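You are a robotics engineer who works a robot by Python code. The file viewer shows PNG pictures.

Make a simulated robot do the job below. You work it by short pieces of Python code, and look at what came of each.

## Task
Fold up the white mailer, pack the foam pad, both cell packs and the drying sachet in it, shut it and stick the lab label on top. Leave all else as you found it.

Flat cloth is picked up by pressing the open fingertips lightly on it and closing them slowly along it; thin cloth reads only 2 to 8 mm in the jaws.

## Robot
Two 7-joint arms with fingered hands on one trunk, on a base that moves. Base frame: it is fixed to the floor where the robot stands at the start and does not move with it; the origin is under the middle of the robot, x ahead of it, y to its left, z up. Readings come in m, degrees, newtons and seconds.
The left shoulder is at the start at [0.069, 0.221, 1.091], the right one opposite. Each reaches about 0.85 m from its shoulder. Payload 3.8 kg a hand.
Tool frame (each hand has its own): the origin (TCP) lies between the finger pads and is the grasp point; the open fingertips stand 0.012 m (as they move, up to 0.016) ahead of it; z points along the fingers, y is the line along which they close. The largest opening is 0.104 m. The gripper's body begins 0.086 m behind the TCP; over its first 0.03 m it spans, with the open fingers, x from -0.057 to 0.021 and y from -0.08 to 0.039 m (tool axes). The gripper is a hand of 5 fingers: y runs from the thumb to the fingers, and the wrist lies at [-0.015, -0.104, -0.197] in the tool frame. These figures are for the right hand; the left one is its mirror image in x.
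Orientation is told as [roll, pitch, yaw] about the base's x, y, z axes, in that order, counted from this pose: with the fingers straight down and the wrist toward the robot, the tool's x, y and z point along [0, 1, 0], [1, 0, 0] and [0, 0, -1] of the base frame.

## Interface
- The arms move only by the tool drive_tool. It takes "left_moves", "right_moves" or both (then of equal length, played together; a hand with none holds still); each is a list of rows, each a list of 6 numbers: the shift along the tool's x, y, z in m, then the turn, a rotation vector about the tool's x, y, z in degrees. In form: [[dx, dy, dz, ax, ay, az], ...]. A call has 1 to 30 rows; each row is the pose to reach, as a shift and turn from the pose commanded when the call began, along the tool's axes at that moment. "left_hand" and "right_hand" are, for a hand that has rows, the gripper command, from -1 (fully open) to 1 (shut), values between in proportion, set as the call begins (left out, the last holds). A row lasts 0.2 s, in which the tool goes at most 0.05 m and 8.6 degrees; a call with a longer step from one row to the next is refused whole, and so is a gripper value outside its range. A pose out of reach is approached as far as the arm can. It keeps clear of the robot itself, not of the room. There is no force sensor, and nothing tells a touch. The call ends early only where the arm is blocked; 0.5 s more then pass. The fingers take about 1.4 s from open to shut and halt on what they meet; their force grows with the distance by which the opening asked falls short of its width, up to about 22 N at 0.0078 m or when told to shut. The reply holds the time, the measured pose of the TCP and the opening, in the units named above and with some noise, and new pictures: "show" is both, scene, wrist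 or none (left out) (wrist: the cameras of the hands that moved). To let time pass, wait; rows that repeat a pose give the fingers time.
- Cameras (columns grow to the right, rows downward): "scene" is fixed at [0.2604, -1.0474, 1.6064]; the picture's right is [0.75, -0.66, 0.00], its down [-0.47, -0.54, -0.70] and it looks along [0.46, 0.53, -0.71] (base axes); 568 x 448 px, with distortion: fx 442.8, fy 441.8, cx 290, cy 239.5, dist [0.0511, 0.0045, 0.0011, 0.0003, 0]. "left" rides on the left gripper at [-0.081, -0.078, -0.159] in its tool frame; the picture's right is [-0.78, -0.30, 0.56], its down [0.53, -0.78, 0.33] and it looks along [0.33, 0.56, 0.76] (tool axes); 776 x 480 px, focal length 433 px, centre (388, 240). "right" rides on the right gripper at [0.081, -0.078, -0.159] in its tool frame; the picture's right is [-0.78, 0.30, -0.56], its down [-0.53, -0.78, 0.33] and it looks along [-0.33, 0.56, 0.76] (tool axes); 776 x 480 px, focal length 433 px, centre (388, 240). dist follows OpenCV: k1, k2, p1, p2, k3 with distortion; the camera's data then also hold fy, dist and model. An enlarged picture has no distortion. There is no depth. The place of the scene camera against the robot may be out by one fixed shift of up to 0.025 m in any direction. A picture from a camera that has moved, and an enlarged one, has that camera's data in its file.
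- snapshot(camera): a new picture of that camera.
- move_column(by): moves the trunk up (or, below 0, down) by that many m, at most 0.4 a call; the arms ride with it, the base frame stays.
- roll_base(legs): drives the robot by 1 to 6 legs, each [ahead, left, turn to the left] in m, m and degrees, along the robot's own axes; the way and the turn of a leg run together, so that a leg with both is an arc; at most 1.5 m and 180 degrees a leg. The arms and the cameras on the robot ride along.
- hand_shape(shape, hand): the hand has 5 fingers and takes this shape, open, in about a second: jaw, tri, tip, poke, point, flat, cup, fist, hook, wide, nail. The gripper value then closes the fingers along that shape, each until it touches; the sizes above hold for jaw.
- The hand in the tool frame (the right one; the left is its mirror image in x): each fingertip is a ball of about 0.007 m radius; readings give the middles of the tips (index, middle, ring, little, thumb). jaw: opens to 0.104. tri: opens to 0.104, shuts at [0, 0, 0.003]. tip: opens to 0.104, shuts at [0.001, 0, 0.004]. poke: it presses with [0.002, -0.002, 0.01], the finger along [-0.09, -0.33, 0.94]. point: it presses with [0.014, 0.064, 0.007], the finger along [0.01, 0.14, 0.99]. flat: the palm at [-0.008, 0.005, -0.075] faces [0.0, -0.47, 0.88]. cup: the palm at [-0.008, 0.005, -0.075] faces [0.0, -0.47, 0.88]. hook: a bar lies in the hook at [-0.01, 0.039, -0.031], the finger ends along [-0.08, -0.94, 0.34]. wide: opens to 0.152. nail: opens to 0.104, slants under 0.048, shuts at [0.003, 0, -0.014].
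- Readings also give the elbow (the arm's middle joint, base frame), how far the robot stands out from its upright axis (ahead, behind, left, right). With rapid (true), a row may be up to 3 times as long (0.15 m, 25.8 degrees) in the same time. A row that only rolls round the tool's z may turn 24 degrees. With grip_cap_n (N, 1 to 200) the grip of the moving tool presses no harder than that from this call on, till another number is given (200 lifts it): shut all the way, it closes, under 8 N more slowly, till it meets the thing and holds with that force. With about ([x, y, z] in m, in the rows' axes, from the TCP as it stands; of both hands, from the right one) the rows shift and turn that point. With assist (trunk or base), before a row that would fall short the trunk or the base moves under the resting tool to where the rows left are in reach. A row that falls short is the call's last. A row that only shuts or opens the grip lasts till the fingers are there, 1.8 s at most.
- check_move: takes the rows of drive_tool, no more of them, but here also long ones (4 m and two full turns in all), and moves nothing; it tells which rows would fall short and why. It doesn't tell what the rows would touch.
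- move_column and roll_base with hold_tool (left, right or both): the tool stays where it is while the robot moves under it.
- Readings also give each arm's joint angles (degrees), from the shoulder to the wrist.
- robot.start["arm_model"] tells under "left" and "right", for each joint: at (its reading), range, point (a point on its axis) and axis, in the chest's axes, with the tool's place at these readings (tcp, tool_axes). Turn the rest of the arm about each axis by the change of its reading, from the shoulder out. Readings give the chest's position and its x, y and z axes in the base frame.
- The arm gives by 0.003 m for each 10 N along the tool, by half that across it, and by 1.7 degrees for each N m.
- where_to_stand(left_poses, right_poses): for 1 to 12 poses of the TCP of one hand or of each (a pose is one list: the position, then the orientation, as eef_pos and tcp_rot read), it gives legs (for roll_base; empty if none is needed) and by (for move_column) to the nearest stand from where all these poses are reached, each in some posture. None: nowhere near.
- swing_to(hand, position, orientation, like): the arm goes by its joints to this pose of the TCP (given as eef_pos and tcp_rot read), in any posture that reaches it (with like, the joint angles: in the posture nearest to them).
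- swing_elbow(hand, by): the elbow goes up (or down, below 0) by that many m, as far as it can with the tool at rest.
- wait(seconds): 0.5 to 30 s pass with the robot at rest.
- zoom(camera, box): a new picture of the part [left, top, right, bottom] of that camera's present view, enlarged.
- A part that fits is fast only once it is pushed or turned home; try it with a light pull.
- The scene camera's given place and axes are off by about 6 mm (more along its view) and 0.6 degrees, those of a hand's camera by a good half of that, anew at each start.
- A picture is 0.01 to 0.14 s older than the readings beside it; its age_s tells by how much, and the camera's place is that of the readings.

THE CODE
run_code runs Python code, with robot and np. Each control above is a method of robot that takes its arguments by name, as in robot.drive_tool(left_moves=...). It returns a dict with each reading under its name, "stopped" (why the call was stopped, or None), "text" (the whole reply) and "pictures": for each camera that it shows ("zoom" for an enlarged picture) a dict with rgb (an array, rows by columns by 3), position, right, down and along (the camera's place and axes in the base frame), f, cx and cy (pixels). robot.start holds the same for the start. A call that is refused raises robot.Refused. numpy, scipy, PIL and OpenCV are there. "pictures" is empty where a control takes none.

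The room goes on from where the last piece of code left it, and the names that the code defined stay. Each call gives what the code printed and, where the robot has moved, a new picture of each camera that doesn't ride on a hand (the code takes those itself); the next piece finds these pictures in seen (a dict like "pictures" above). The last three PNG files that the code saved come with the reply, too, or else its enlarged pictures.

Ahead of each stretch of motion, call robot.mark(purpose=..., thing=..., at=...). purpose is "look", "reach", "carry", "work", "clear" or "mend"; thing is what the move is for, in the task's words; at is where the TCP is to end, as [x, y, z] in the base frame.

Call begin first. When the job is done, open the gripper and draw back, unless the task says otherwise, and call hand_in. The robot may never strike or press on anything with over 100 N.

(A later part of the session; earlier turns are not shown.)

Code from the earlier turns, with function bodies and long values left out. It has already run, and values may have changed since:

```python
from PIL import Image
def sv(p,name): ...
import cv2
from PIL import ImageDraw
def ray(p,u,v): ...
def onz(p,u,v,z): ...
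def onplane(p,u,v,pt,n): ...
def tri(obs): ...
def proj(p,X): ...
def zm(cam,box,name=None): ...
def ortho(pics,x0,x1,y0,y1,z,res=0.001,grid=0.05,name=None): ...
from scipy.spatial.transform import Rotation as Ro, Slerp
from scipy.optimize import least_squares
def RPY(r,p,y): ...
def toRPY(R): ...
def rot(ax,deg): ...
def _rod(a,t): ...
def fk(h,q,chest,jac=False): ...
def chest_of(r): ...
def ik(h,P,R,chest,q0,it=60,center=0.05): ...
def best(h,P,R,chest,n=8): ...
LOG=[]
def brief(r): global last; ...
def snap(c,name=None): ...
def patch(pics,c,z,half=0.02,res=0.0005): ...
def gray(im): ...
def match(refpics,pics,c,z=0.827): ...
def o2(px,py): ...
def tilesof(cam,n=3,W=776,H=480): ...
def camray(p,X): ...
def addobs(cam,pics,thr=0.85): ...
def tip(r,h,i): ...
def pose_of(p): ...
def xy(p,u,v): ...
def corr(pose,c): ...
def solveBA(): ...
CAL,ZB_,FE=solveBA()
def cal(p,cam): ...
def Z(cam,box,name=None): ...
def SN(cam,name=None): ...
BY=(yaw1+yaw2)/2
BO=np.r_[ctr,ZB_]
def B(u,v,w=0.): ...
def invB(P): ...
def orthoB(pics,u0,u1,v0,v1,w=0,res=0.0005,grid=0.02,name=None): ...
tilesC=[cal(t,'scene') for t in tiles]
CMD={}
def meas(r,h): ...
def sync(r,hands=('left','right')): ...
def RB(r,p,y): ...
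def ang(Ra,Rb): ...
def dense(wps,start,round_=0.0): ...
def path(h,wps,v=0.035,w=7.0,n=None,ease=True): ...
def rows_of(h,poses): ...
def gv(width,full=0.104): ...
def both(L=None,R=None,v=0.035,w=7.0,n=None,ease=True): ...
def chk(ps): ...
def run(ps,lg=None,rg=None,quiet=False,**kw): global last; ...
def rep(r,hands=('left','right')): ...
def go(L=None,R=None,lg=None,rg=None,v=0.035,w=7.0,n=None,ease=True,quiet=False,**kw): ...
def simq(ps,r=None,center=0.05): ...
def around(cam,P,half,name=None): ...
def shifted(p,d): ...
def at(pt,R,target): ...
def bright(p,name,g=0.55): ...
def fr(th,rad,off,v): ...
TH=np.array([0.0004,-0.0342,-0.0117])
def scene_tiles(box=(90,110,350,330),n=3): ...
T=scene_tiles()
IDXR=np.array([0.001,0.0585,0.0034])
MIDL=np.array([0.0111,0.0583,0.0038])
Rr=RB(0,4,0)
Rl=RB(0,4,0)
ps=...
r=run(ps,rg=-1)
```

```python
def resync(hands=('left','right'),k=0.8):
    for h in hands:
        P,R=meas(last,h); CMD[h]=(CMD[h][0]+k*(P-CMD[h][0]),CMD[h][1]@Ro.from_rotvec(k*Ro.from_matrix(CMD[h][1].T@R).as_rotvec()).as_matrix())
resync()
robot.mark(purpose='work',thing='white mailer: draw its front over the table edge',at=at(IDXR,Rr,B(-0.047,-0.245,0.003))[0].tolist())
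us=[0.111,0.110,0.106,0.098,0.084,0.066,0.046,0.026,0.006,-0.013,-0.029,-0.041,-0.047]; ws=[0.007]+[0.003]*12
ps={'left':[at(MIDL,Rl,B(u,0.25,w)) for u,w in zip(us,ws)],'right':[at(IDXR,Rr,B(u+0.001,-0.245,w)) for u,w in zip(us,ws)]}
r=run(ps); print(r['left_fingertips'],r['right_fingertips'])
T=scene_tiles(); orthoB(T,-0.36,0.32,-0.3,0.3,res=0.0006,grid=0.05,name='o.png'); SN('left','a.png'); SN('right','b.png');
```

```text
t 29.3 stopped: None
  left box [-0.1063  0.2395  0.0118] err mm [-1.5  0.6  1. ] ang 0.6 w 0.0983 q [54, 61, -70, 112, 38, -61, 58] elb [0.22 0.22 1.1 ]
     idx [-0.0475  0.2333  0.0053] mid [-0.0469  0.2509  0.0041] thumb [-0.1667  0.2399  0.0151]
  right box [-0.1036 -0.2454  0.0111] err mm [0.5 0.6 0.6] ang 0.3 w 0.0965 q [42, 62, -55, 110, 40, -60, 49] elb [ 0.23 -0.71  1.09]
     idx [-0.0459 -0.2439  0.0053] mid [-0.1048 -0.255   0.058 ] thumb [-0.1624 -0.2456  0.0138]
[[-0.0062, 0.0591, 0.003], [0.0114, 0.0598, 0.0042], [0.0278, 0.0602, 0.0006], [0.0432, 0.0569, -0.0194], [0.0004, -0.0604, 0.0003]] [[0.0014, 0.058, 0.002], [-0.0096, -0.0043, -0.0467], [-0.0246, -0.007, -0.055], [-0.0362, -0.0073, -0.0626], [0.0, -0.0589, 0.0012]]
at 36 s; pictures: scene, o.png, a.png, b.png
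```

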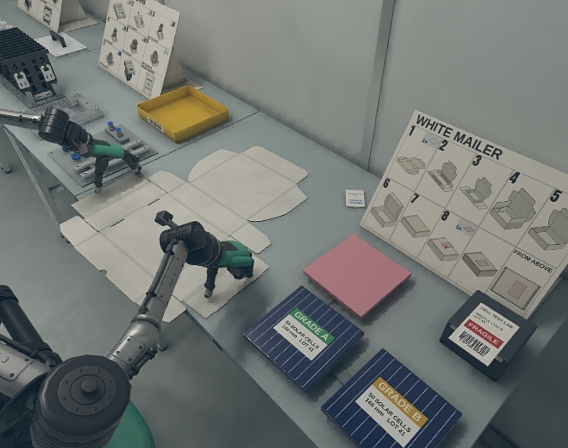

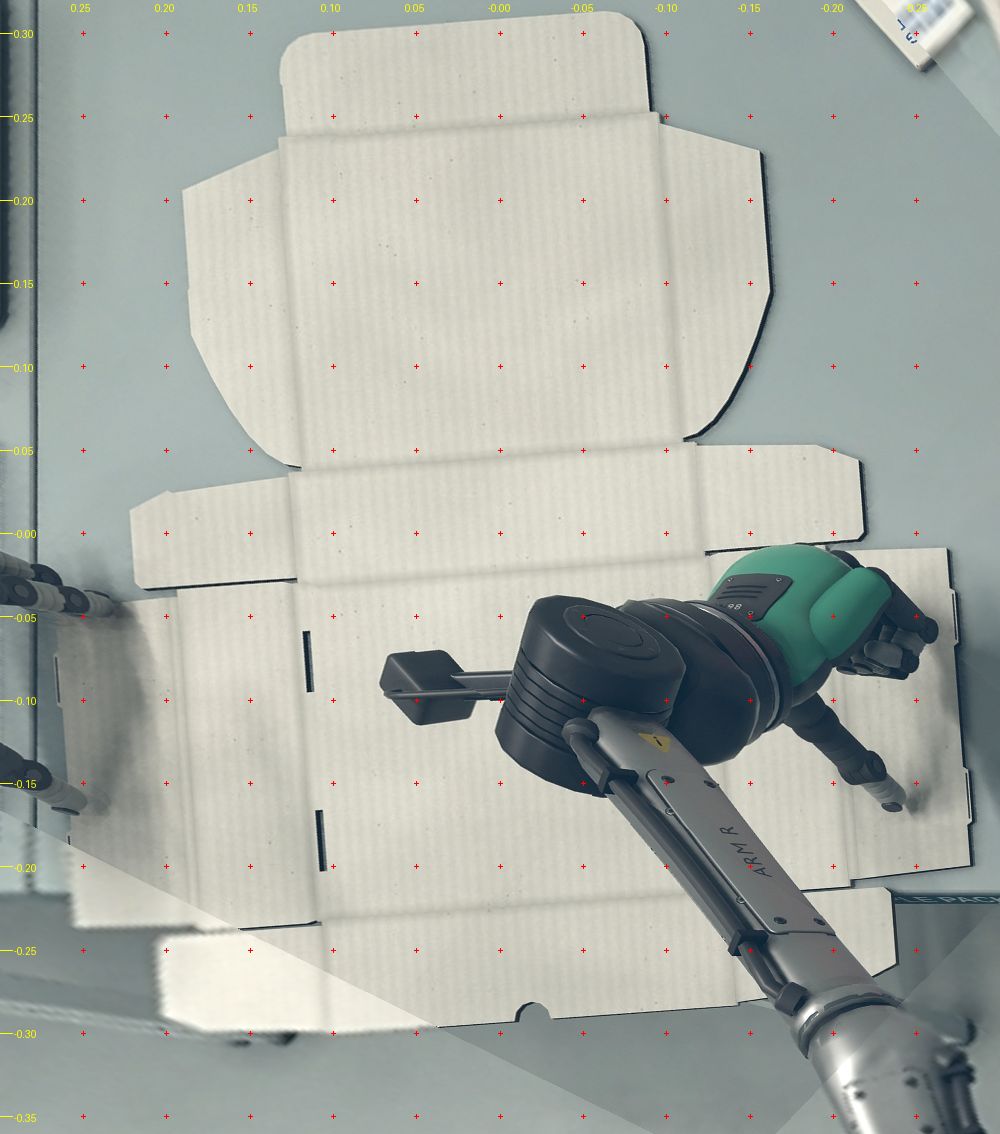

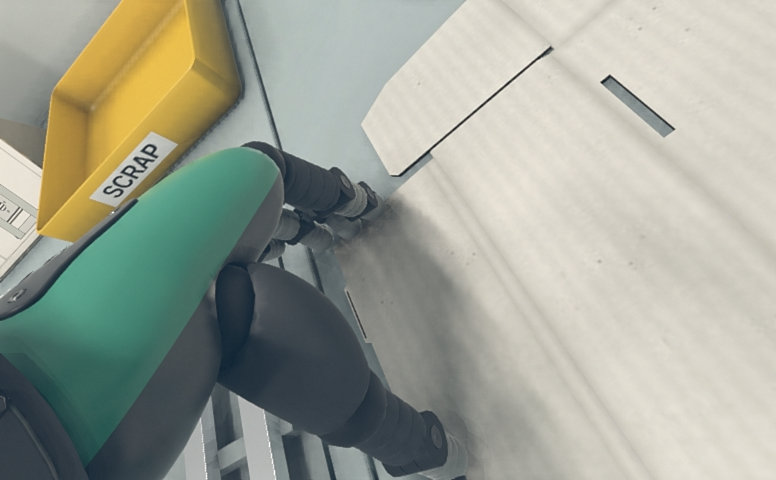

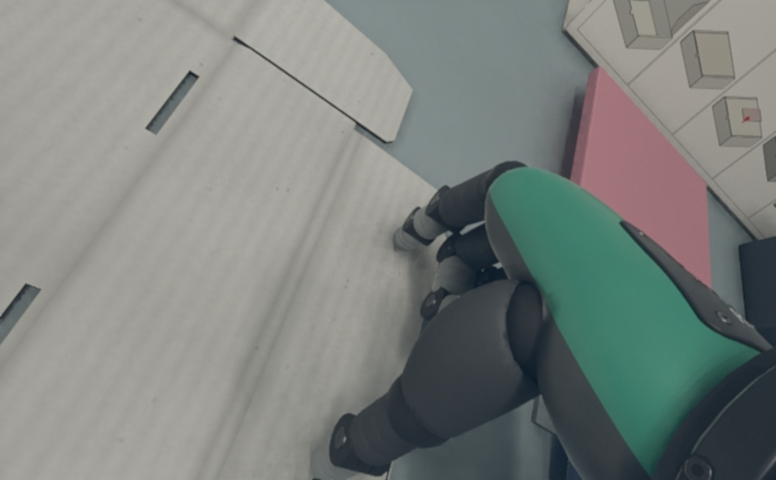

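```python
TO,TY=BO.copy(),BY
def Tb(u,v,w=0.): return TO+rot([0,0,1],TY)@np.array([u,v,w])
def invT(P): return (np.array(P)-TO)@rot([0,0,1],TY)
def patchB(pics,c,O,Y,half,res=0.0004):
    n=int(round(half/res)); g=np.arange(-n,n+1)*res
    U,V=np.meshgrid(c[0]-g,c[1]-g,indexing='ij'); P=O+np.stack([U.ravel(),V.ravel(),np.zeros(U.size)],1)@rot([0,0,1],Y).T
    bp=None
    for p in pics:
        if ((P[0]-p['position'])@p['along'])<0.02: continue
        uv=proj(p,P); h,w=p['rgb'].shape[:2]
        if uv.min()>0 and uv[:,0].max()<w-1 and uv[:,1].max()<h-1 and(bp is None or p['f']>bp[0]['f']): bp=(p,uv)
    if bp is None: return None
    uv=bp[1].reshape(U.shape+(2,)).astype(np.float32)
    return gray(cv2.remap(bp[0]['rgb'],uv[...,0],uv[...,1],cv2.INTER_LINEAR).astype(np.float32))
SLOTS=[(su*a,sv_*0.119) for a in(0.036,0.0717) for su in(1,-1) for sv_ in(1,-1)]
FLAT=SLOTS+[(0.096,0.268),(0.095,-0.268),(-0.095,-0.268),(-0.095,0.268),(0.152,0.218),(0.151,-0.22),(0.105,0.216),(0.104,-0.219),(0.34,-0.175),(0.342,0.173),(0.171,-0.118),(0.172,0.116),(0.1025,0.125),(0.1025,-0.125)]
REF={c:patchB(tilesC,c,TO,TY,0.012) for c in FLAT}
def fitpose(picsets,feats=FLAT,srch=0.01,thr=0.8,apply=True):
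    global BO,BY
    O,Y=BO.copy(),BY
    for it in range(2):
        A=[];b=[];info=[]
        for pics in picsets:
            for c in feats:
                I=patchB(pics,c,O,Y,0.012+srch)
                if I is None: continue
                m=cv2.matchTemplate(I,REF[c],cv2.TM_CCOEFF_NORMED); i,j=np.unravel_index(m.argmax(),m.shape); n=(m.shape[0]-1)/2
                if m.max()<thr or i in(0,2*n) or j in(0,2*n): continue
                d=np.array([-(i-n),-(j-n)])*0.0004; A+=[[1,0,-c[1]],[0,1,c[0]]]; b+=list(d); info.append((pics[0]['cam'][0],c))
        if len(info)<2: print('too few',info); return
        A=np.array(A);b=np.array(b); s_=least_squares(lambda x:(A@x-b)/0.0007,np.zeros(3),loss='cauchy',x_scale=0.001); x=s_.x
        O=O+rot([0,0,1],Y)@np.array([x[0],x[1],0]); Y+=np.degrees(x[2])
    print(len(info),'matches; resid mm',[(i[0],)+tuple(np.round(e*0.7,1).tolist()) for i,e in zip(info,s_.fun.reshape(-1,2))])
    print('box in table frame',invT(O),'yaw',round(Y-TY,2))
    if apply: BO,BY=O,Y
BO=Tb(-0.124,-0.008); BY=TY+4.2
fitpose([T]); fitpose([[SN('left')],[SN('right')]],apply=False)
def model(a):
    g=lambda k:np.radians(a.get(k,0)); polys={}
    def hinge(o,ax,d,n,t): return o,ax,d*np.cos(t)+n*np.sin(t),n*np.cos(t)-d*np.sin(t)
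    U,V,W=np.eye(3); polys['base']=[np.array([u,v,0.]) for u,v in[(-.1015,-.125),(.1015,-.125),(.1015,.125),(-.1015,.125)]]
    for nm,su in(('F',-1),('B',1)):
        o,ax,d,n=hinge(np.array([su*.1015,0,-.0015]),V,su*U,W,g(nm))
        polys[nm]=[o+d*x+V*y for x,y in[(0,-.1225),(.0685,-.1225),(.0685,.1225),(0,.1225)]]
        for s,sv_ in(('L',1),('R',-1)):
            o2_,_,d2,n2=hinge(o+V*sv_*.1225,d,sv_*V,n,g(nm+s))
            polys[nm+s]=[o2_+d*x+d2*y for x,y in[(.003,0),(.003,.092),(.007,.097),(.050,.097),(.0615,.073),(.066,0)]]
        if nm=='B':
            o3,_,d3,n3=hinge(o+d*.0685,V,d,n,g('lid')); polys['lid']=[o3+d3*x+V*y for x,y in[(0,-.1145),(.199,-.1145),(.199,.1145),(0,.1145)]]
            for s,sv_ in(('L',1),('R',-1)):
                o4,_,d4,n4=hinge(o3+V*sv_*.1145,d3,sv_*V,n3,g('D'+s)); polys['D'+s]=[o4+d3*x+d4*y for x,y in[(.002,0),(.004,.01),(.012,.021),(.04,.041),(.086,.0595),(.171,.0595),(.192,0)]]
            o5,_,d5,n5=hinge(o3+d3*.199,V,d3,n3,g('tuck')); polys['tuck']=[o5+d5*x+V*y for x,y in[(0,-.11),(.048,-.11),(.059,-.104),(.063,-.093),(.063,.093),(.059,.104),(.048,.11),(0,.11)]]
    for s,sv_ in(('L',1),('R',-1)):
        o,_,d,n=hinge(np.array([0,sv_*.125,-.0015]),U,sv_*V,W,g('S'+s)); polys['S'+s]=[o+d*x+U*y for x,y in[(0,-.102),(.0695,-.102),(.0695,.102),(0,.102)]]
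        o,_,d,n=hinge(o+d*.0695,U,d,n,g('I'+s)/2); o,_,d,n=hinge(o+d*.006,U,d,n,g('I'+s)/2)
        polys['I'+s]=[o+d*x+U*y for x,y in[(0,-.0985),(.0678,-.096),(.0678,-.071),(.071,-.069),(.071,-.039),(.0678,-.037),(.0678,.037),(.071,.039),(.071,.069),(.0678,.071),(.0678,.096),(0,.0985)]]
    return {k:np.array(v) for k,v in polys.items()}
def Bp(P): return BO+np.array(P)@rot([0,0,1],BY).T
def overlay(p,a,name,keys=None,g=0.8,scale=1):
    im=p['rgb'].astype(float)/255; im=(im/np.percentile(im,99.5)).clip(0,1)**g; im=Image.fromarray((im*255).astype(np.uint8))
    if scale!=1: im=im.resize((int(im.width*scale),int(im.height*scale)),Image.LANCZOS)
    d=ImageDraw.Draw(im)
    for k,poly in model(a).items():
        if keys and k not in keys: continue
        W_=Bp(poly)
        if ((W_-p['position'])@p['along']).min()<0.02: continue
        uv=(proj(p,W_)+0.5)*scale-0.5; d.line([tuple(x) for x in np.vstack([uv,uv[:1]])],fill=(255,0,0),width=1)
    im.save(name)
overlay(Z('scene',[40,125,320,345]),{},'a.png',scale=1.5)
```

```text
15 matches; resid mm [('s', -0.0, 0.8), ('s', -0.4, 0.8), ('s', -0.4, 0.8), ('s', -0.4, 0.8), ('s', 0.0, -0.0), ('s', -1.6, -0.4), ('s', -0.0, 0.4), ('s', 0.4, -0.4), ('s', -0.0, 2.8), ('s', 0.4, -1.2), ('s', -0.0, -0.4), ('s', 0.8, -0.4), ('s', 2.0, -0.4), ('s', -0.4, 0.4), ('s', 0.8, -0.4)]
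box in table frame [-0.1224 -0.0069  0.    ] yaw 4.04
7 matches; resid mm [('l', -0.6, 0.1), ('l', 0.6, 1.3), ('l', 0.2, 2.9), ('r', -0.3, -0.7), ('r', -0.7, -0.7), ('r', 0.5, 0.1), ('r', 0.1, 0.1)]
box in table frame [-0.1253 -0.0071  0.    ] yaw 4.34
at 39 s; pictures: a.png
```

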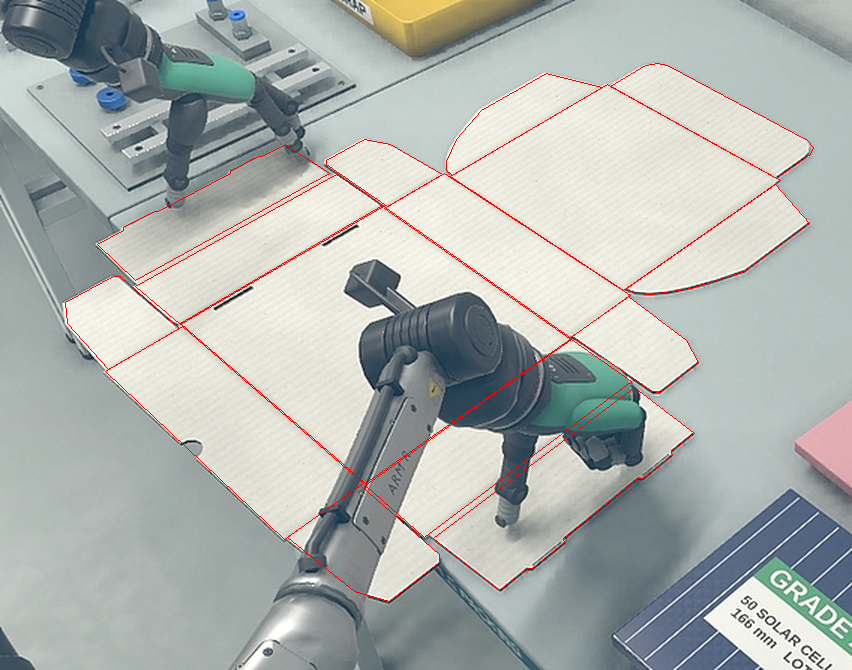

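```python
def up(h,dz,d=(0,0)): return (CMD[h][0]+[d[0],d[1],dz],CMD[h][1])
Rn=RB(0,-30,12); Rl=RB(0,0,-54)
ps=both(L=[up('left',0.025),(B(0.025,0.08,0.035),Rl),(B(0.025,0.08,0.008),Rl)],
        R=[up('right',0.03),at(TH,RB(0,-22,10),B(-0.18,-0.085,0.045)),at(TH,Rn,B(-0.192,-0.07,0.012)),at(TH,Rn,B(-0.19,-0.07,-0.017)),at(TH,Rn,B(-0.160,-0.07,-0.017))],v=0.028,w=6)
print(len(ps['left'])); c=chk(ps); simq(ps)
print([np.round(invB(b[0]+b[1]@TH),3).tolist() for b in ps['right'][-6:]])
if 'every row' in c['text']:
    robot.mark(purpose='reach',thing='front wall of the mailer',at=ps['right'][-1][0].tolist())
    r=run(ps,rg=gv(0.054)); print(r['right_fingertips'])
    SN('right','b.png'); overlay(Z('scene',[40,125,320,345]),{},'a.png',scale=1.5)
```

```text
15
right hand would fall short: row 10, 11 (row 10: joint 4 at its end (1 is at the shoulder); short by 0.023 m and 3.0 degrees; another posture of the arm reaches the last pose; with assist the robot looks for a place from which the rows are in reach)
left fingertips at the last pose, as now bent (base frame): [[0.598, -0.215, 0.83], [0.61, -0.203, 0.829], [0.623, -0.193, 0.833], [0.632, -0.18, 0.852], [0.522, -0.123, 0.832]]
right fingertips at the last pose, as now bent (base frame): [[0.47, -0.31, 0.833], [0.404, -0.341, 0.852], [0.403, -0.358, 0.858], [0.402, -0.37, 0.863], [0.38, -0.339, 0.782]]
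left end [ 54.  42. -68. 100.  58. -51.   4.] worst (31, 1, array([ 55.,  62., -67., 113.,  42., -64.,  55.])) emax 0.0000 elbow zmin 1.05
right end [  4.  56. -60. 132. -44. -51.  84.] worst (0, 8, array([ 20.,  68., -60., 144.,  -9., -62.,  75.])) emax 0.0225 elbow zmin 1.02
[[-0.174, -0.092, 0.045], [-0.185, -0.079, 0.032], [-0.192, -0.07, 0.012], [-0.19, -0.07, -0.01], [-0.177, -0.07, -0.017], [-0.16, -0.07, -0.017]]
at 41 s; pictures: scene
```

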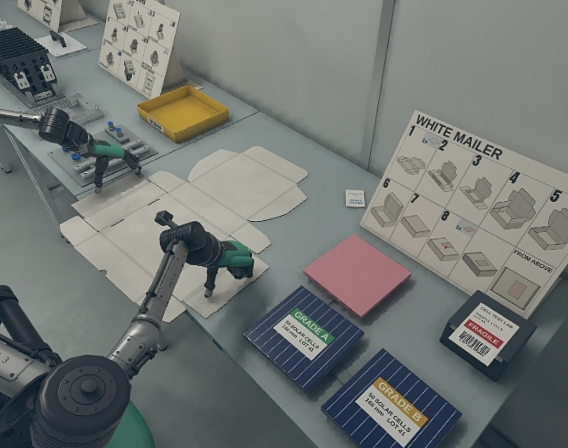

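```python
def fr(th,rad,off,v):
    t=np.radians(th); return B(-0.1015-rad*np.cos(t)+off*np.sin(t),v,-0.0015+rad*np.sin(t)+off*np.cos(t))
ch=chest_of(last); SH=fk('right',last['right_joint angles'],ch)[2][1]; print(SH)
for v in(-0.07,-0.04):
  for pitch in(-30,-40):
    for yaw in(12,0,-12):
        Rn=RB(0,pitch,yaw); q=np.array(last['right_joint angles']); o=[]
        for P in [B(-0.165,v-0.02,0.03),B(-0.19,v,0.012),B(-0.16,v,-0.017),fr(45,0.056,-0.0095,v),fr(70,0.056,-0.0095,v),fr(90,0.056,-0.0095,v),fr(125,0.056,-0.0095,v)]:
            q,e,mg,pts=ik('right',*at(TH,Rn,P),ch,q,it=30); o.append(int(q[3]))
        print(v,pitch,yaw,o,np.round(q))
```

```text
[ 0.1119 -0.4653  1.1994]
-0.07 -30 12 [141, 139, 131, 138, 139, 137, 131] [ 15.  51. -50. 132. -18. -51.  65.]
-0.07 -30 0 [140, 138, 130, 138, 138, 136, 131] [  7.  39. -44. 131. -27. -62.  62.]
-0.07 -30 -12 [138, 136, 128, 135, 136, 134, 129] [ -2.  22. -38. 129. -40. -67.  56.]
-0.07 -40 12 [138, 136, 128, 136, 137, 135, 130] [  8.  51. -49. 131. -39. -45.  77.]
-0.07 -40 0 [137, 135, 127, 135, 136, 135, 129] [  2.  40. -46. 130. -45. -56.  73.]
-0.07 -40 -12 [135, 132, 124, 132, 133, 132, 127] [ -4.  26. -42. 127. -55. -62.  68.]
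-0.04 -30 12 [140, 138, 130, 137, 137, 136, 130] [ 14.  43. -51. 130. -20. -55.  60.]
-0.04 -30 0 [138, 136, 128, 135, 136, 134, 129] [  5.  30. -45. 129. -31. -63.  57.]
-0.04 -30 -12 [136, 133, 126, 132, 133, 131, 126] [ -2.  16. -41. 126. -45. -68.  55.]
-0.04 -40 12 [137, 134, 126, 134, 135, 134, 129] [  8.  44. -50. 129. -39. -47.  72.]
-0.04 -40 0 [135, 132, 125, 133, 134, 132, 127] [  2.  33. -47. 128. -48. -57.  69.]
-0.04 -40 -12 [132, 129, 122, 129, 130, 129, 124] [ -3.  20. -45. 125. -59. -63.  66.]
at 41 s; pictures: none, as the robot has not moved
```

```python
Rn=RB(0,-35,0); VF=-0.052
ps=both(L=[up('left',0.025),(B(0.025,0.08,0.035),Rl),(B(0.025,0.08,0.008),Rl)],
        R=[up('right',0.025),at(TH,RB(0,-25,0),B(-0.13,-0.08,0.032)),at(TH,Rn,B(-0.175,VF,0.024)),at(TH,Rn,B(-0.189,VF,0.008)),at(TH,Rn,B(-0.188,VF,-0.017)),at(TH,Rn,B(-0.160,VF,-0.017))],v=0.028,w=6,n=17)
c=chk(ps)
print([np.round(invB(b[0]+b[1]@TH),3).tolist() for b in ps['right'][-7:]])
if 'every row' in c['text']:
    robot.mark(purpose='reach',thing='front wall of the mailer',at=ps['right'][-1][0].tolist())
    r=run(ps,rg=gv(0.054)); print(r['right_fingertips'])
    SN('right','b.png'); overlay(Z('scene',[40,125,320,345]),{},'a.png',scale=1.5)
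```

```text
every row is in reach
left fingertips at the last pose, as now bent (base frame): [[0.598, -0.215, 0.83], [0.61, -0.203, 0.829], [0.623, -0.193, 0.833], [0.632, -0.18, 0.852], [0.522, -0.123, 0.832]]
right fingertips at the last pose, as now bent (base frame): [[0.469, -0.309, 0.84], [0.397, -0.325, 0.853], [0.392, -0.342, 0.858], [0.388, -0.354, 0.863], [0.379, -0.318, 0.781]]
[[-0.143, -0.072, 0.03], [-0.161, -0.061, 0.026], [-0.178, -0.052, 0.021], [-0.189, -0.052, 0.005], [-0.188, -0.052, -0.013], [-0.175, -0.052, -0.017], [-0.16, -0.052, -0.017]]
t 47.2 stopped: None
  left box [0.0257 0.0788 0.0086] err mm [ 0.7 -1.2  0.6] ang 0.4 w 0.0976 q [61, 44, -77, 100, 60, -47, 7] elb [0.28 0.17 1.08]
     idx [0.0554 0.0274 0.006 ] mid [0.0694 0.0373 0.0069] thumb [-0.0095  0.1279  0.0079]
  right box [-0.1274 -0.0512 -0.0075] err mm [-2.1  1.2 -0.5] ang 0.3 w 0.0546 q [15, 49, -77, 128, -53, -72, 93] elb [ 0.16 -0.66  0.99]
     idx [-0.1041 -0.0505  0.0195] mid [-0.1578 -0.0606  0.0283] thumb [-0.1616 -0.0506 -0.0197]
[[0.0008, 0.0345, -0.0087], [-0.0096, -0.0043, -0.0467], [-0.0246, -0.007, -0.055], [-0.0362, -0.0073, -0.0626], [0.0004, -0.035, -0.0097]]
at 47 s; pictures: scene, b.png, a.png
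```

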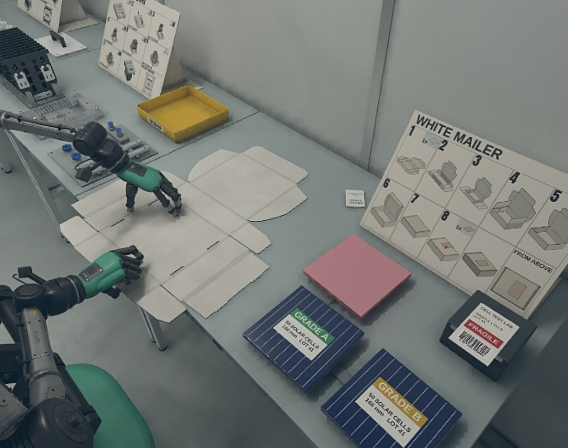

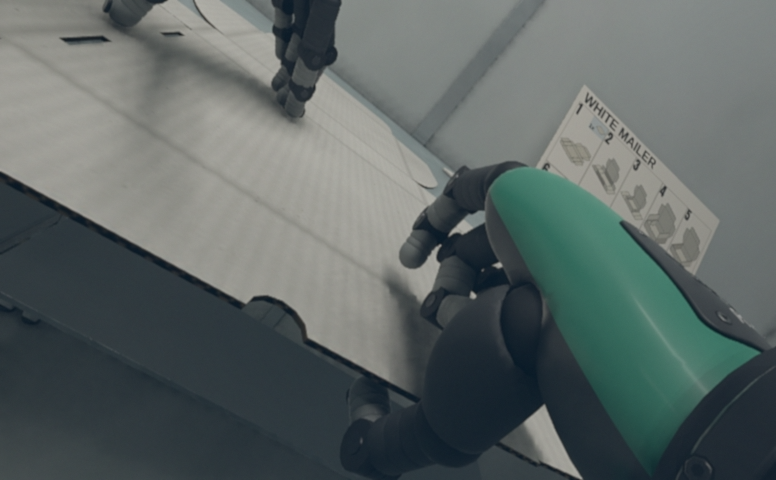

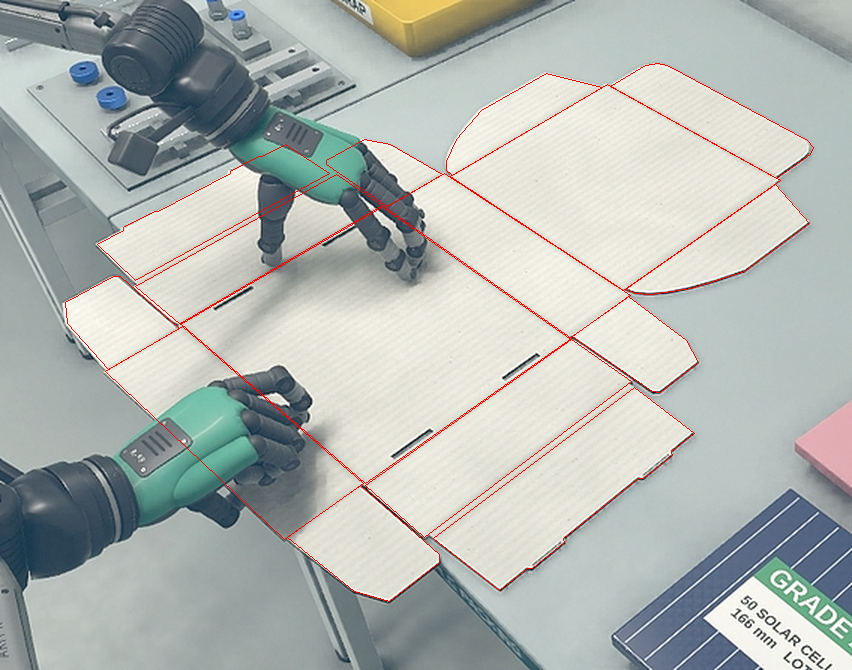

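```python
TH=np.array([0.0004,-0.0346,-0.0107])
ths=[0,6,14,24,36,49,62,75,88,100,110,118,124,126]
ps={'right':[at(TH,Rn,fr(t,0.056,-0.0095,VF)) for t in ths],'left':[(B(0.025,0.08,0.0055),Rl)]*len(ths)}
c=chk(ps)
if 'every row' in c['text']:
    robot.mark(purpose='work',thing='front wall of the mailer',at=ps['right'][-1][0].tolist())
    r=run(ps); print(r['right_fingertips'])
    SN('right','b.png'); SN('left','c.png'); overlay(Z('scene',[40,125,320,345]),{'F':126},'a.png',scale=1.5)
```

```text
every row is in reach
left fingertips at the last pose, as now bent (base frame): [[0.598, -0.215, 0.828], [0.61, -0.203, 0.827], [0.623, -0.193, 0.831], [0.632, -0.18, 0.85], [0.522, -0.123, 0.83]]
right fingertips at the last pose, as now bent (base frame): [[0.532, -0.301, 0.911], [0.48, -0.317, 0.92], [0.475, -0.333, 0.925], [0.471, -0.345, 0.93], [0.475, -0.308, 0.872]]
t 50.6 stopped: None
  right box [-0.0436 -0.0527  0.0598] err mm [-1.9 -0.3 -0.6] ang 0.3 w 0.0542 q [26, 46, -67, 130, -34, -70, 81] elb [ 0.21 -0.65  1.  ]
     idx [-0.0204 -0.052   0.0868] mid [-0.0741 -0.0621  0.0956] thumb [-0.0791 -0.0533  0.0489]
  left box [0.0258 0.0785 0.0097] err mm [ 0.8 -1.5  4.2] ang 0.9 w 0.0944 q [61, 44, -77, 100, 60, -46, 8] elb [0.29 0.17 1.08]
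     idx [0.0559 0.0272 0.0075] mid [0.0703 0.0379 0.0066] thumb [-0.0074  0.1228  0.0067]
[[0.0008, 0.0345, -0.0087], [-0.0096, -0.0043, -0.0467], [-0.0246, -0.007, -0.055], [-0.0362, -0.0073, -0.0626], [-0.0007, -0.0353, -0.0114]]
at 52 s; pictures: scene, b.png, c.png, a.png
```

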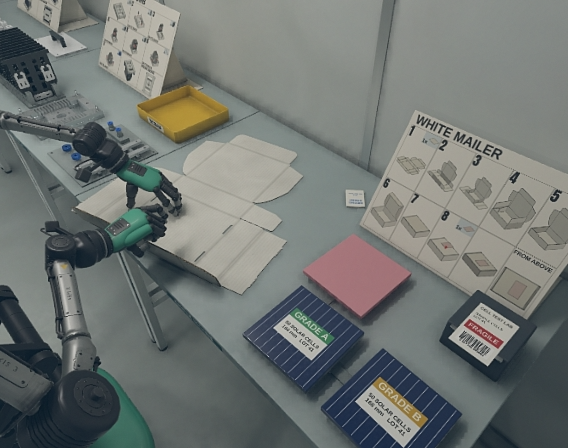

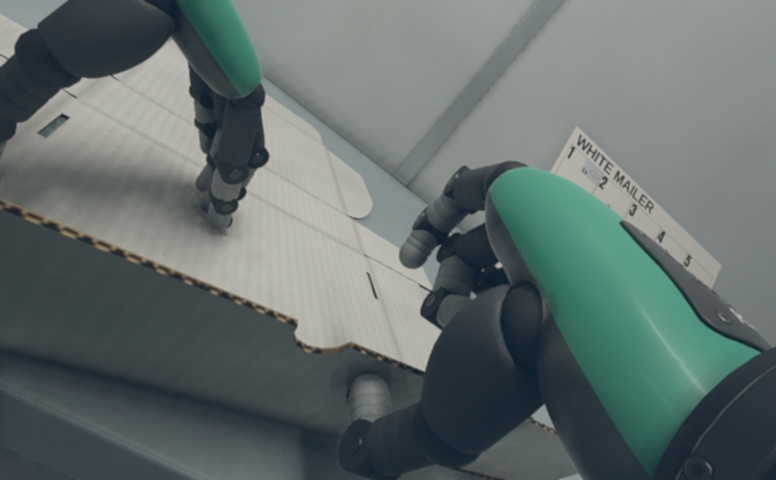

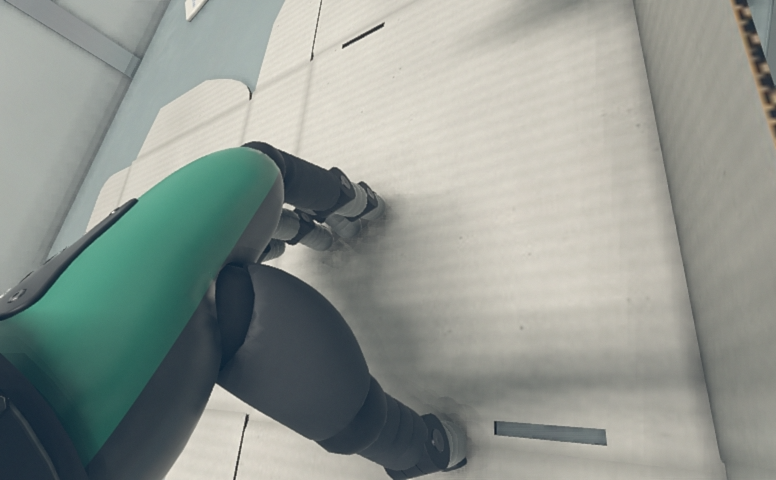

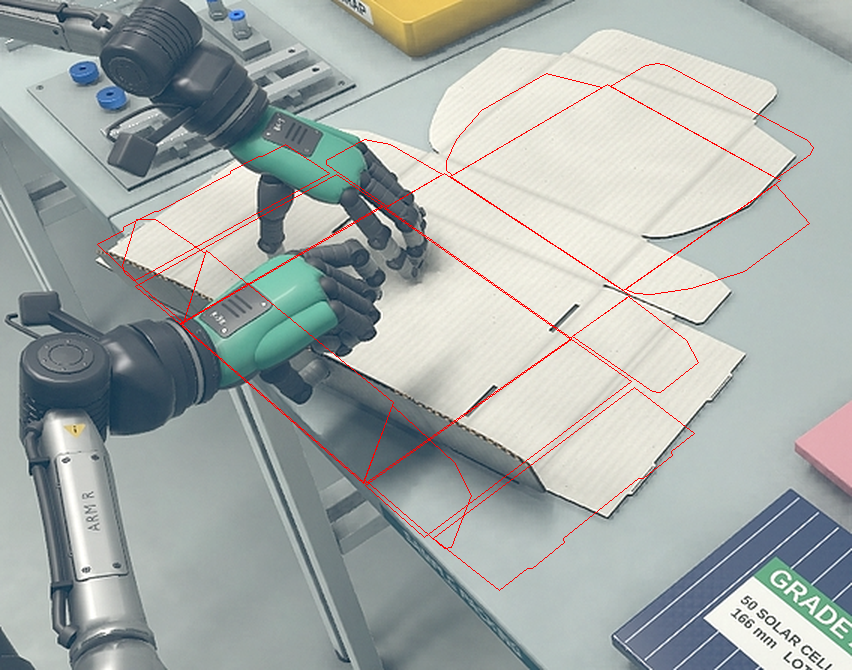

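```python
T=scene_tiles((60,110,330,330))
zz=Z('scene',[40,125,320,345])
pA=onz(zz,552/1.5,331/1.5,ZB_); pB=onz(zz,494/1.5,386/1.5,ZB_); pC=onz(zz,745/1.5,355/1.5,ZB_); pD=onz(zz,609/1.5,517/1.5,ZB_)
d=pC-pD; BY=np.degrees(np.arctan2(d[1],d[0])); BO=(pA+pB)/2+rot([0,0,1],BY)@np.array([0,0.119,0]); print(invT(BO),BY-TY)
fitpose([T]); fitpose([[SN('left')]],apply=False)
for f in (85,): overlay(zz,{'F':f},'a.png',scale=1.5); overlay(SN('right'),{'F':f},'b.png',keys=['F','base']); overlay(SN('left'),{'F':f},'c.png',keys=['F','base'])
rep(last)
```

```text
[-0.0853 -0.0012 -0.    ] 15.377506335509883
14 matches; resid mm [('s', 0.0, -0.1), ('s', 0.0, -0.1), ('s', 0.0, -0.1), ('s', 0.0, 0.3), ('s', -4.0, -0.1), ('s', 0.0, -0.1), ('s', -0.4, -0.1), ('s', 0.0, -0.1), ('s', 0.0, -0.1), ('s', 0.4, -0.1), ('s', -1.2, -1.7), ('s', 0.0, 0.3), ('s', 0.4, 0.3), ('s', 0.0, 0.3)]
box in table frame [-0.0852 -0.0015 -0.    ] yaw 15.28
3 matches; resid mm [('l', -0.4, 0.3), ('l', 0.8, 0.1), ('l', -0.0, -0.9)]
box in table frame [-0.0911 -0.003  -0.    ] yaw 16.26
t 50.6 stopped: None
  left box [0.0032 0.0765 0.0097] err mm [ 0.5 -1.6  4.2] ang 0.9 w 0.0944 q [61, 44, -77, 100, 60, -46, 8] elb [0.29 0.17 1.08]
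     idx [0.0227 0.0204 0.0075] mid [0.0389 0.028  0.0066] thumb [-0.0207  0.1265  0.0067]
  right box [-0.0905 -0.0386  0.0598] err mm [-1.9  0.1 -0.6] ang 0.3 w 0.0542 q [26, 46, -67, 130, -34, -70, 81] elb [ 0.21 -0.65  1.  ]
     idx [-0.0676 -0.0424  0.0868] mid [-0.1221 -0.0419  0.0956] thumb [-0.1254 -0.0323  0.0489]
at 52 s; pictures: a.png, b.png, c.png
```

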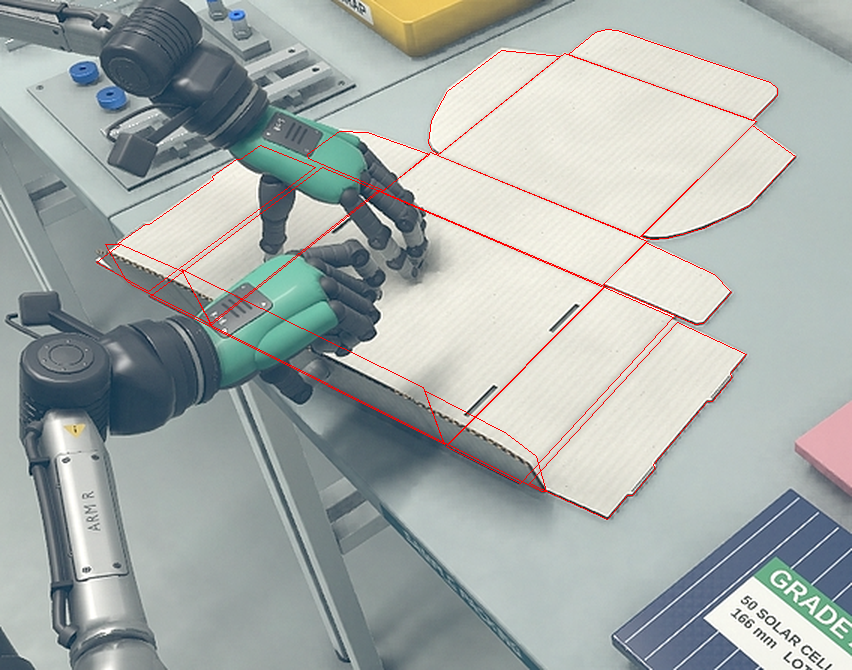

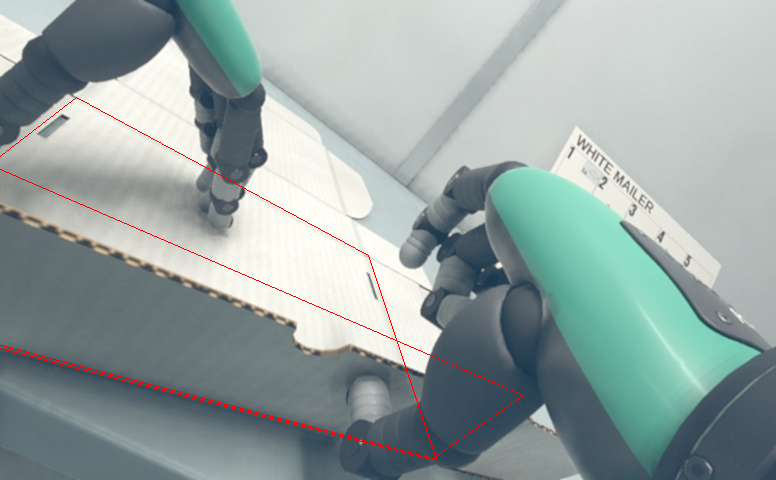

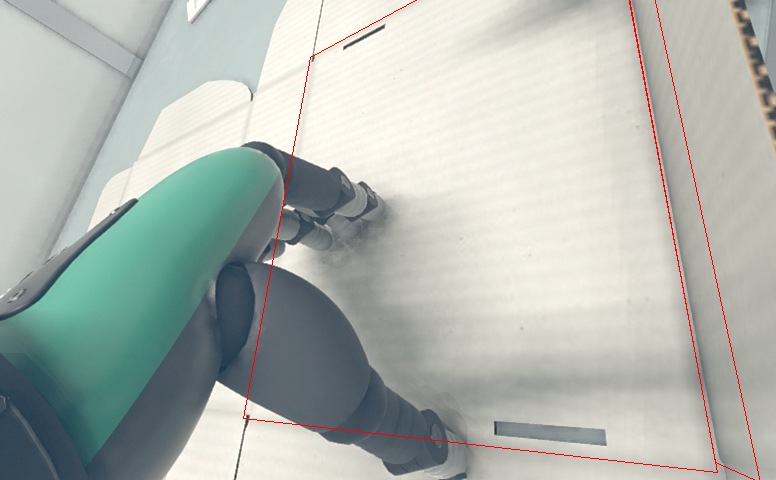

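```python
def fitangle(p,key,pts,a=None,rng_=(0,180),idx=(1,2)):
    a=dict(a or {}); bestv=None
    for t in np.arange(*rng_,0.5):
        a[key]=t; uv=proj(p,Bp(model(a)[key][list(idx)])); d=uv[1]-uv[0]; nrm=np.array([-d[1],d[0]])/np.linalg.norm(d)
        e=np.mean([abs((np.array(q)-uv[0])@nrm) for q in pts])
        if bestv is None or e<bestv[0]: bestv=(e,t)
    return bestv
print('held',fitangle(SN('right'),'F',[(10,208),(280,315),(410,368)],rng_=(30,140)))
robot.mark(purpose='mend',thing='front wall of the mailer',at=at(TH,Rn,fr(38,0.056,-0.0095,-0.02))[0].tolist())
Rn=RB(0,-35,-8)
r=go(R=[at(TH,Rn,fr(55,0.056,-0.0095,-0.025)),at(TH,Rn,fr(36,0.056,-0.0095,-0.02))],v=0.012,w=3)
SN('right','b.png'); zz=Z('scene',[40,125,320,345]); overlay(zz,{'F':55},'a.png',scale=1.5)
```

```text
held (np.float64(0.6261419715655454), np.float64(76.0))
t 53.7 stopped: None
  right box [-0.1176 -0.0244  0.0331] err mm [ 0.7  0.8 -1.7] ang 0.5 w 0.0543 q [22, 48, -72, 130, -41, -68, 85] elb [ 0.19 -0.66  1.  ]
     idx [-0.0946 -0.0271  0.0601] mid [-0.1491 -0.0295  0.0688] thumb [-0.1496 -0.019   0.0215]
at 54 s; pictures: scene, b.png, a.png
```

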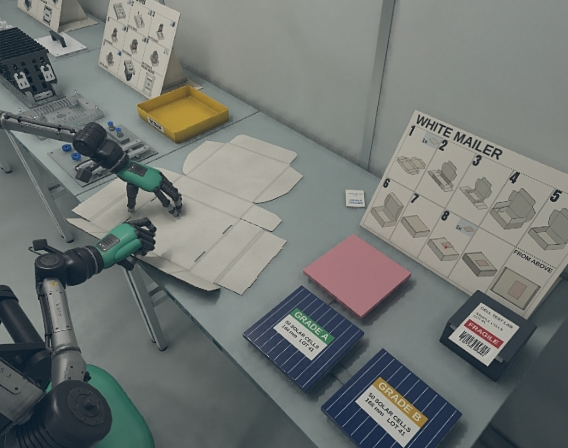

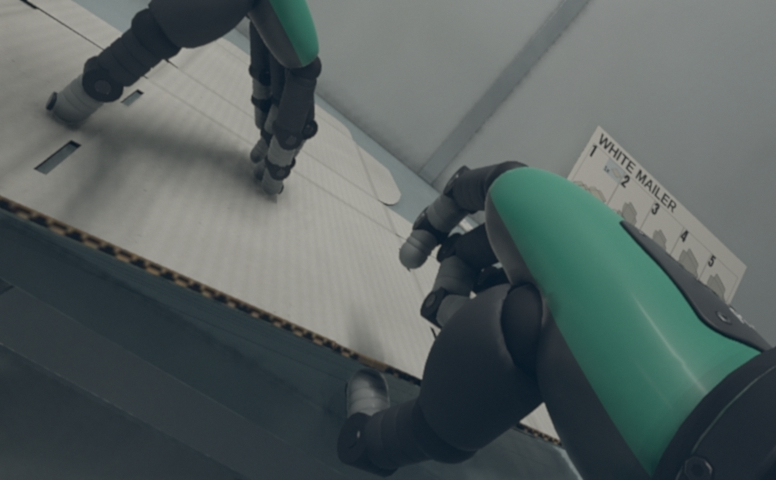

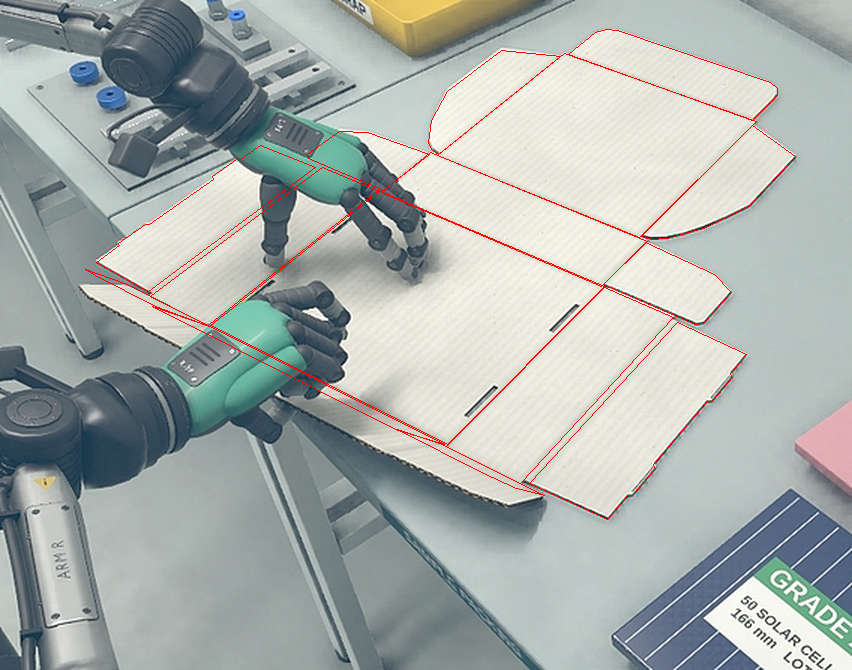

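```python
print('now',fitangle(SN('right'),'F',[(10,202),(250,316),(410,377)],rng_=(5,100)))
rep(last); print(last['left_fingertips'])
for r in LOG[-8:]: print(r['time'],r['left_width'],r['left_fingertips'][4],r['left_fingertips'][0],r['left_fingertips'][1])
zb=around('right',tip(last,'right',4),90); bright(zb,'b.png',0.6)
za=around('scene',tip(last,'right',4),35); bright(za,'a.png',0.6)
zc=around('right',tip(last,'left',4)*0.5+0.5*tip(last,'left',0),170); bright(zc,'c.png',0.7)
```

```text
now (np.float64(3.853789250382068), np.float64(38.5))
t 53.7 stopped: None
  left box [0.0028 0.0765 0.0087] err mm [ 0.1 -1.7  3.2] ang 1.0 w 0.1039 q [61, 44, -77, 100, 60, -46, 8] elb [0.29 0.17 1.08]
     idx [0.0222 0.0202 0.0068] mid [0.0384 0.0279 0.0058] thumb [-0.0222  0.1301  0.0058]
  right box [-0.1176 -0.0244  0.0331] err mm [ 0.7  0.8 -1.7] ang 0.5 w 0.0543 q [22, 48, -72, 130, -41, -68, 85] elb [ 0.19 -0.66  1.  ]
     idx [-0.0946 -0.0271  0.0601] mid [-0.1491 -0.0295  0.0688] thumb [-0.1496 -0.019   0.0215]
[[-0.0062, 0.0591, 0.003], [0.0117, 0.059, 0.004], [0.0278, 0.0602, 0.0006], [0.0432, 0.0569, -0.0194], [0.0, -0.0592, 0.0019]]
17.2 0.104 [-0.0003, -0.0584, 0.0023] [-0.0055, 0.0584, 0.0028] [0.0111, 0.0593, 0.0037]
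19.7 0.1027 [-0.0003, -0.0584, 0.0023] [-0.0055, 0.0584, 0.0028] [0.0112, 0.0581, 0.0037]
21.3 0.1041 [0.0012, -0.0606, 0.0013] [-0.0055, 0.0584, 0.0028] [0.0107, 0.0601, 0.0032]
24.7 0.0983 [0.0004, -0.0604, 0.0003] [-0.0055, 0.0584, 0.0028] [0.0105, 0.0592, 0.0043]
29.3 0.0983 [0.0004, -0.0604, 0.0003] [-0.0062, 0.0591, 0.003] [0.0114, 0.0598, 0.0042]
47.2 0.0976 [0.0004, -0.0604, 0.0003] [-0.0062, 0.0591, 0.003] [0.0109, 0.0593, 0.0021]
50.6 0.0944 [-0.0005, -0.0554, 0.0022] [-0.0062, 0.0591, 0.003] [0.0117, 0.059, 0.004]
53.7 0.1039 [0.0, -0.0592, 0.0019] [-0.0062, 0.0591, 0.003] [0.0117, 0.059, 0.004]
at 54 s; pictures: b.png, a.png, c.png
```

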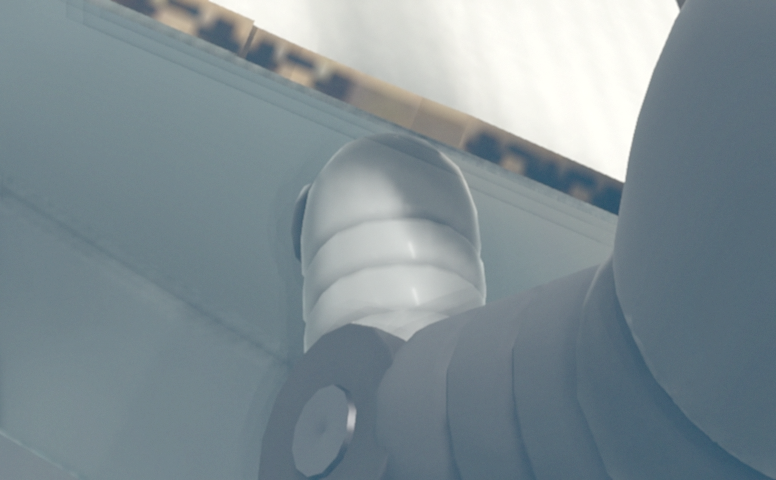

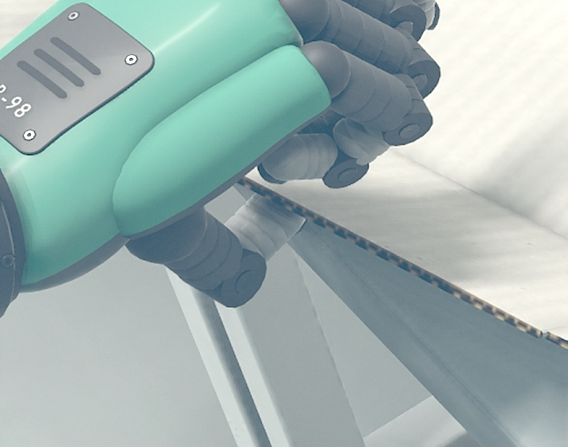

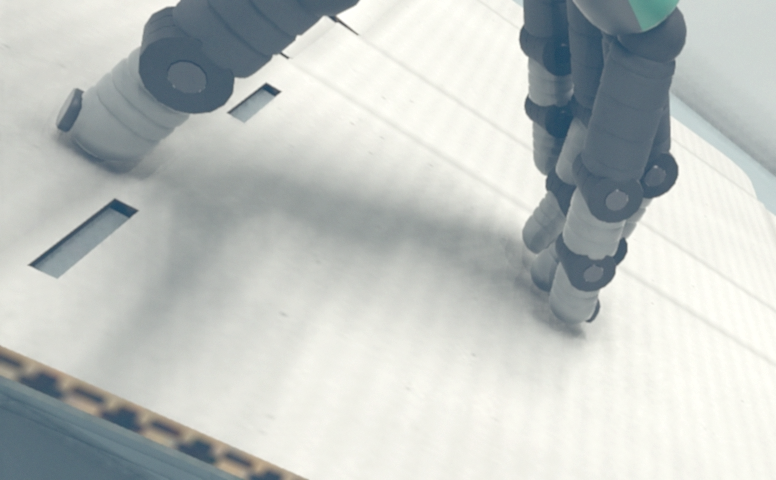

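```python
Rl=RB(0,0,-84); VF=-0.03
ps=both(L=[up('left',0.016),(B(0.066,-0.005,0.022),Rl),(B(0.066,-0.005,0.0),Rl)],R=[at(TH,Rn,fr(36,0.058,-0.0095,VF))],v=0.025,w=7)
c=chk(ps); simq(ps)
robot.mark(purpose='mend',thing='base of the mailer: hold it',at=ps['left'][-1][0].tolist())
r=run(ps); print(r['left_fingertips'])
T=scene_tiles((60,110,330,330)); fitpose([T])
zc=around('right',tip(last,'left',4)*0.5+0.5*tip(last,'left',0),200); bright(zc,'c.png',0.7)
```

```text
every row is in reach
left fingertips at the last pose, as now bent (base frame): [[0.666, -0.284, 0.823], [0.681, -0.277, 0.822], [0.697, -0.271, 0.826], [0.71, -0.263, 0.845], [0.624, -0.173, 0.823]]
right fingertips at the last pose, as now bent (base frame): [[0.501, -0.306, 0.886], [0.45, -0.324, 0.896], [0.446, -0.341, 0.901], [0.443, -0.353, 0.906], [0.446, -0.315, 0.849]]
left end [ 63.  18. -66.  61.  79. -55. -38.] worst (41, 6, array([ 63.,  18., -66.,  61.,  79., -55., -38.])) emax 0.0000 elbow zmin 1.06
right end [  8.  46. -56. 131. -42. -60.  78.] worst (13, 4, array([ 11.,  47., -59., 131., -42., -62.,  79.])) emax 0.0000 elbow zmin 0.98
t 55.7 stopped: None
  left box [ 0.0668 -0.0058  0.0084] err mm [ 0.8 -0.8  8.4] ang 1.3 w 0.1028 q [67, 20, -72, 63, 85, -51, -37] elb [0.35 0.06 1.07]
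     idx [ 0.0669 -0.0653  0.0066] mid [ 0.083  -0.0622  0.0068] thumb [0.0607 0.054  0.0053]
  right box [-0.1209 -0.0334  0.0345] err mm [-1.   1.8 -1.5] ang 0.5 w 0.0545 q [22, 50, -71, 130, -40, -67, 86] elb [ 0.19 -0.67  1.  ]
     idx [-0.0979 -0.036   0.0615] mid [-0.1524 -0.0384  0.0702] thumb [-0.1556 -0.028   0.0226]
[[-0.0062, 0.0591, 0.003], [0.0101, 0.0577, 0.0029], [0.0278, 0.0602, 0.0006], [0.0432, 0.0569, -0.0194], [0.0003, -0.0602, 0.0019]]
18 matches; resid mm [('s', 0.1, 0.1), ('s', 0.0, 0.1), ('s', 0.1, 0.1), ('s', 0.0, 0.1), ('s', 0.1, 0.0), ('s', 0.0, 0.0), ('s', 0.0, 0.1), ('s', -0.0, 0.0), ('s', -0.0, 0.1), ('s', -0.6, -1.2), ('s', 0.0, 0.0), ('s', -0.2, -0.8), ('s', 0.0, 0.0), ('s', 0.0, -0.1), ('s', -1.4, -1.7), ('s', 0.0, 0.4), ('s', 0.1, -0.8), ('s', 0.0, 0.4)]
box in table frame [-0.0852 -0.0014 -0.    ] yaw 15.32
at 56 s; pictures: scene, c.png
```

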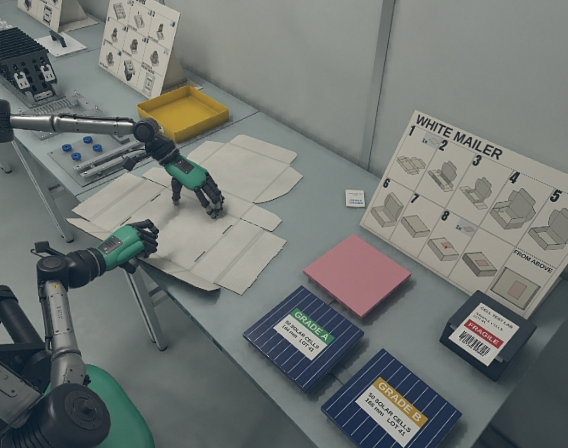

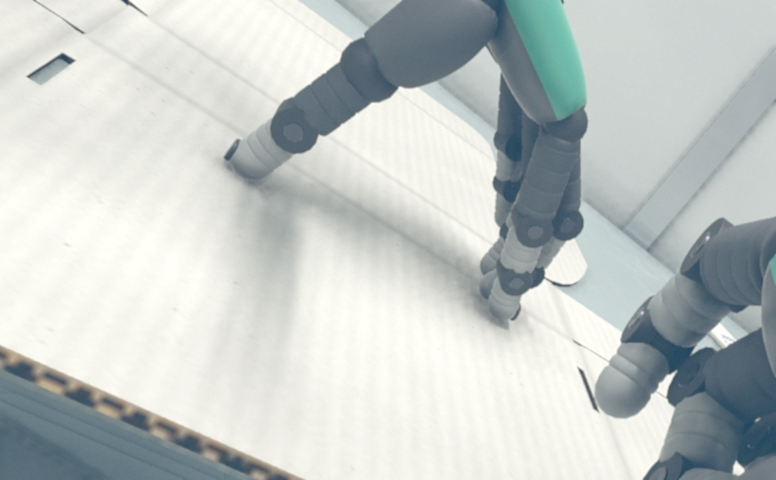

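```python
robot.mark(purpose='work',thing='front wall of the mailer',at=at(TH,Rn,fr(150,0.058,-0.0095,VF))[0].tolist())
ps={'right':[at(TH,Rn,fr(t,0.058,-0.0095,VF)) for t in (42,52,64,76,88,98,106)]}
r=run(ps); rep(r,['left']); print(r['right_fingertips'][4])
T=scene_tiles((60,110,330,330)); fitpose([T])
overlay(SN('right'),{'F':106},'b.png',keys=['F','base']); overlay(Z('scene',[40,125,320,345]),{'F':106},'a.png',scale=1.5)
```

```text
t 57.6 stopped: None
  right box [-0.0626 -0.0344  0.0696] err mm [-2.1  0.8  1.7] ang 0.2 w 0.0544 q [30, 45, -67, 127, -28, -66, 78] elb [ 0.23 -0.65  1.  ]
     idx [-0.0394 -0.0369  0.0965] mid [-0.0939 -0.0398  0.1055] thumb [-0.0976 -0.0298  0.0569]
t 57.6 stopped: None
  left box [ 0.0687 -0.0072  0.0093] err mm [ 2.6 -2.1  9.3] ang 1.5 w 0.0981 q [67, 20, -72, 63, 85, -51, -36] elb [0.35 0.06 1.08]
     idx [ 0.0689 -0.0667  0.0077] mid [ 0.0871 -0.0652  0.0072] thumb [0.0631 0.0521 0.0067]
[-0.0003, -0.0362, -0.0097]
13 matches; resid mm [('s', -0.4, -0.0), ('s', -4.0, -0.9), ('s', -0.0, 0.4), ('s', -0.4, -0.0), ('s', -1.2, -0.1), ('s', -0.1, -0.8), ('s', 0.4, 0.4), ('s', 0.3, -0.8), ('s', -0.0, 0.4), ('s', 0.4, -0.0), ('s', -0.9, -1.6), ('s', 0.4, 0.4), ('s', 0.4, 0.4)]
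box in table frame [-0.0817 -0.0014 -0.    ] yaw 15.16
at 63 s; pictures: scene, b.png, a.png
```

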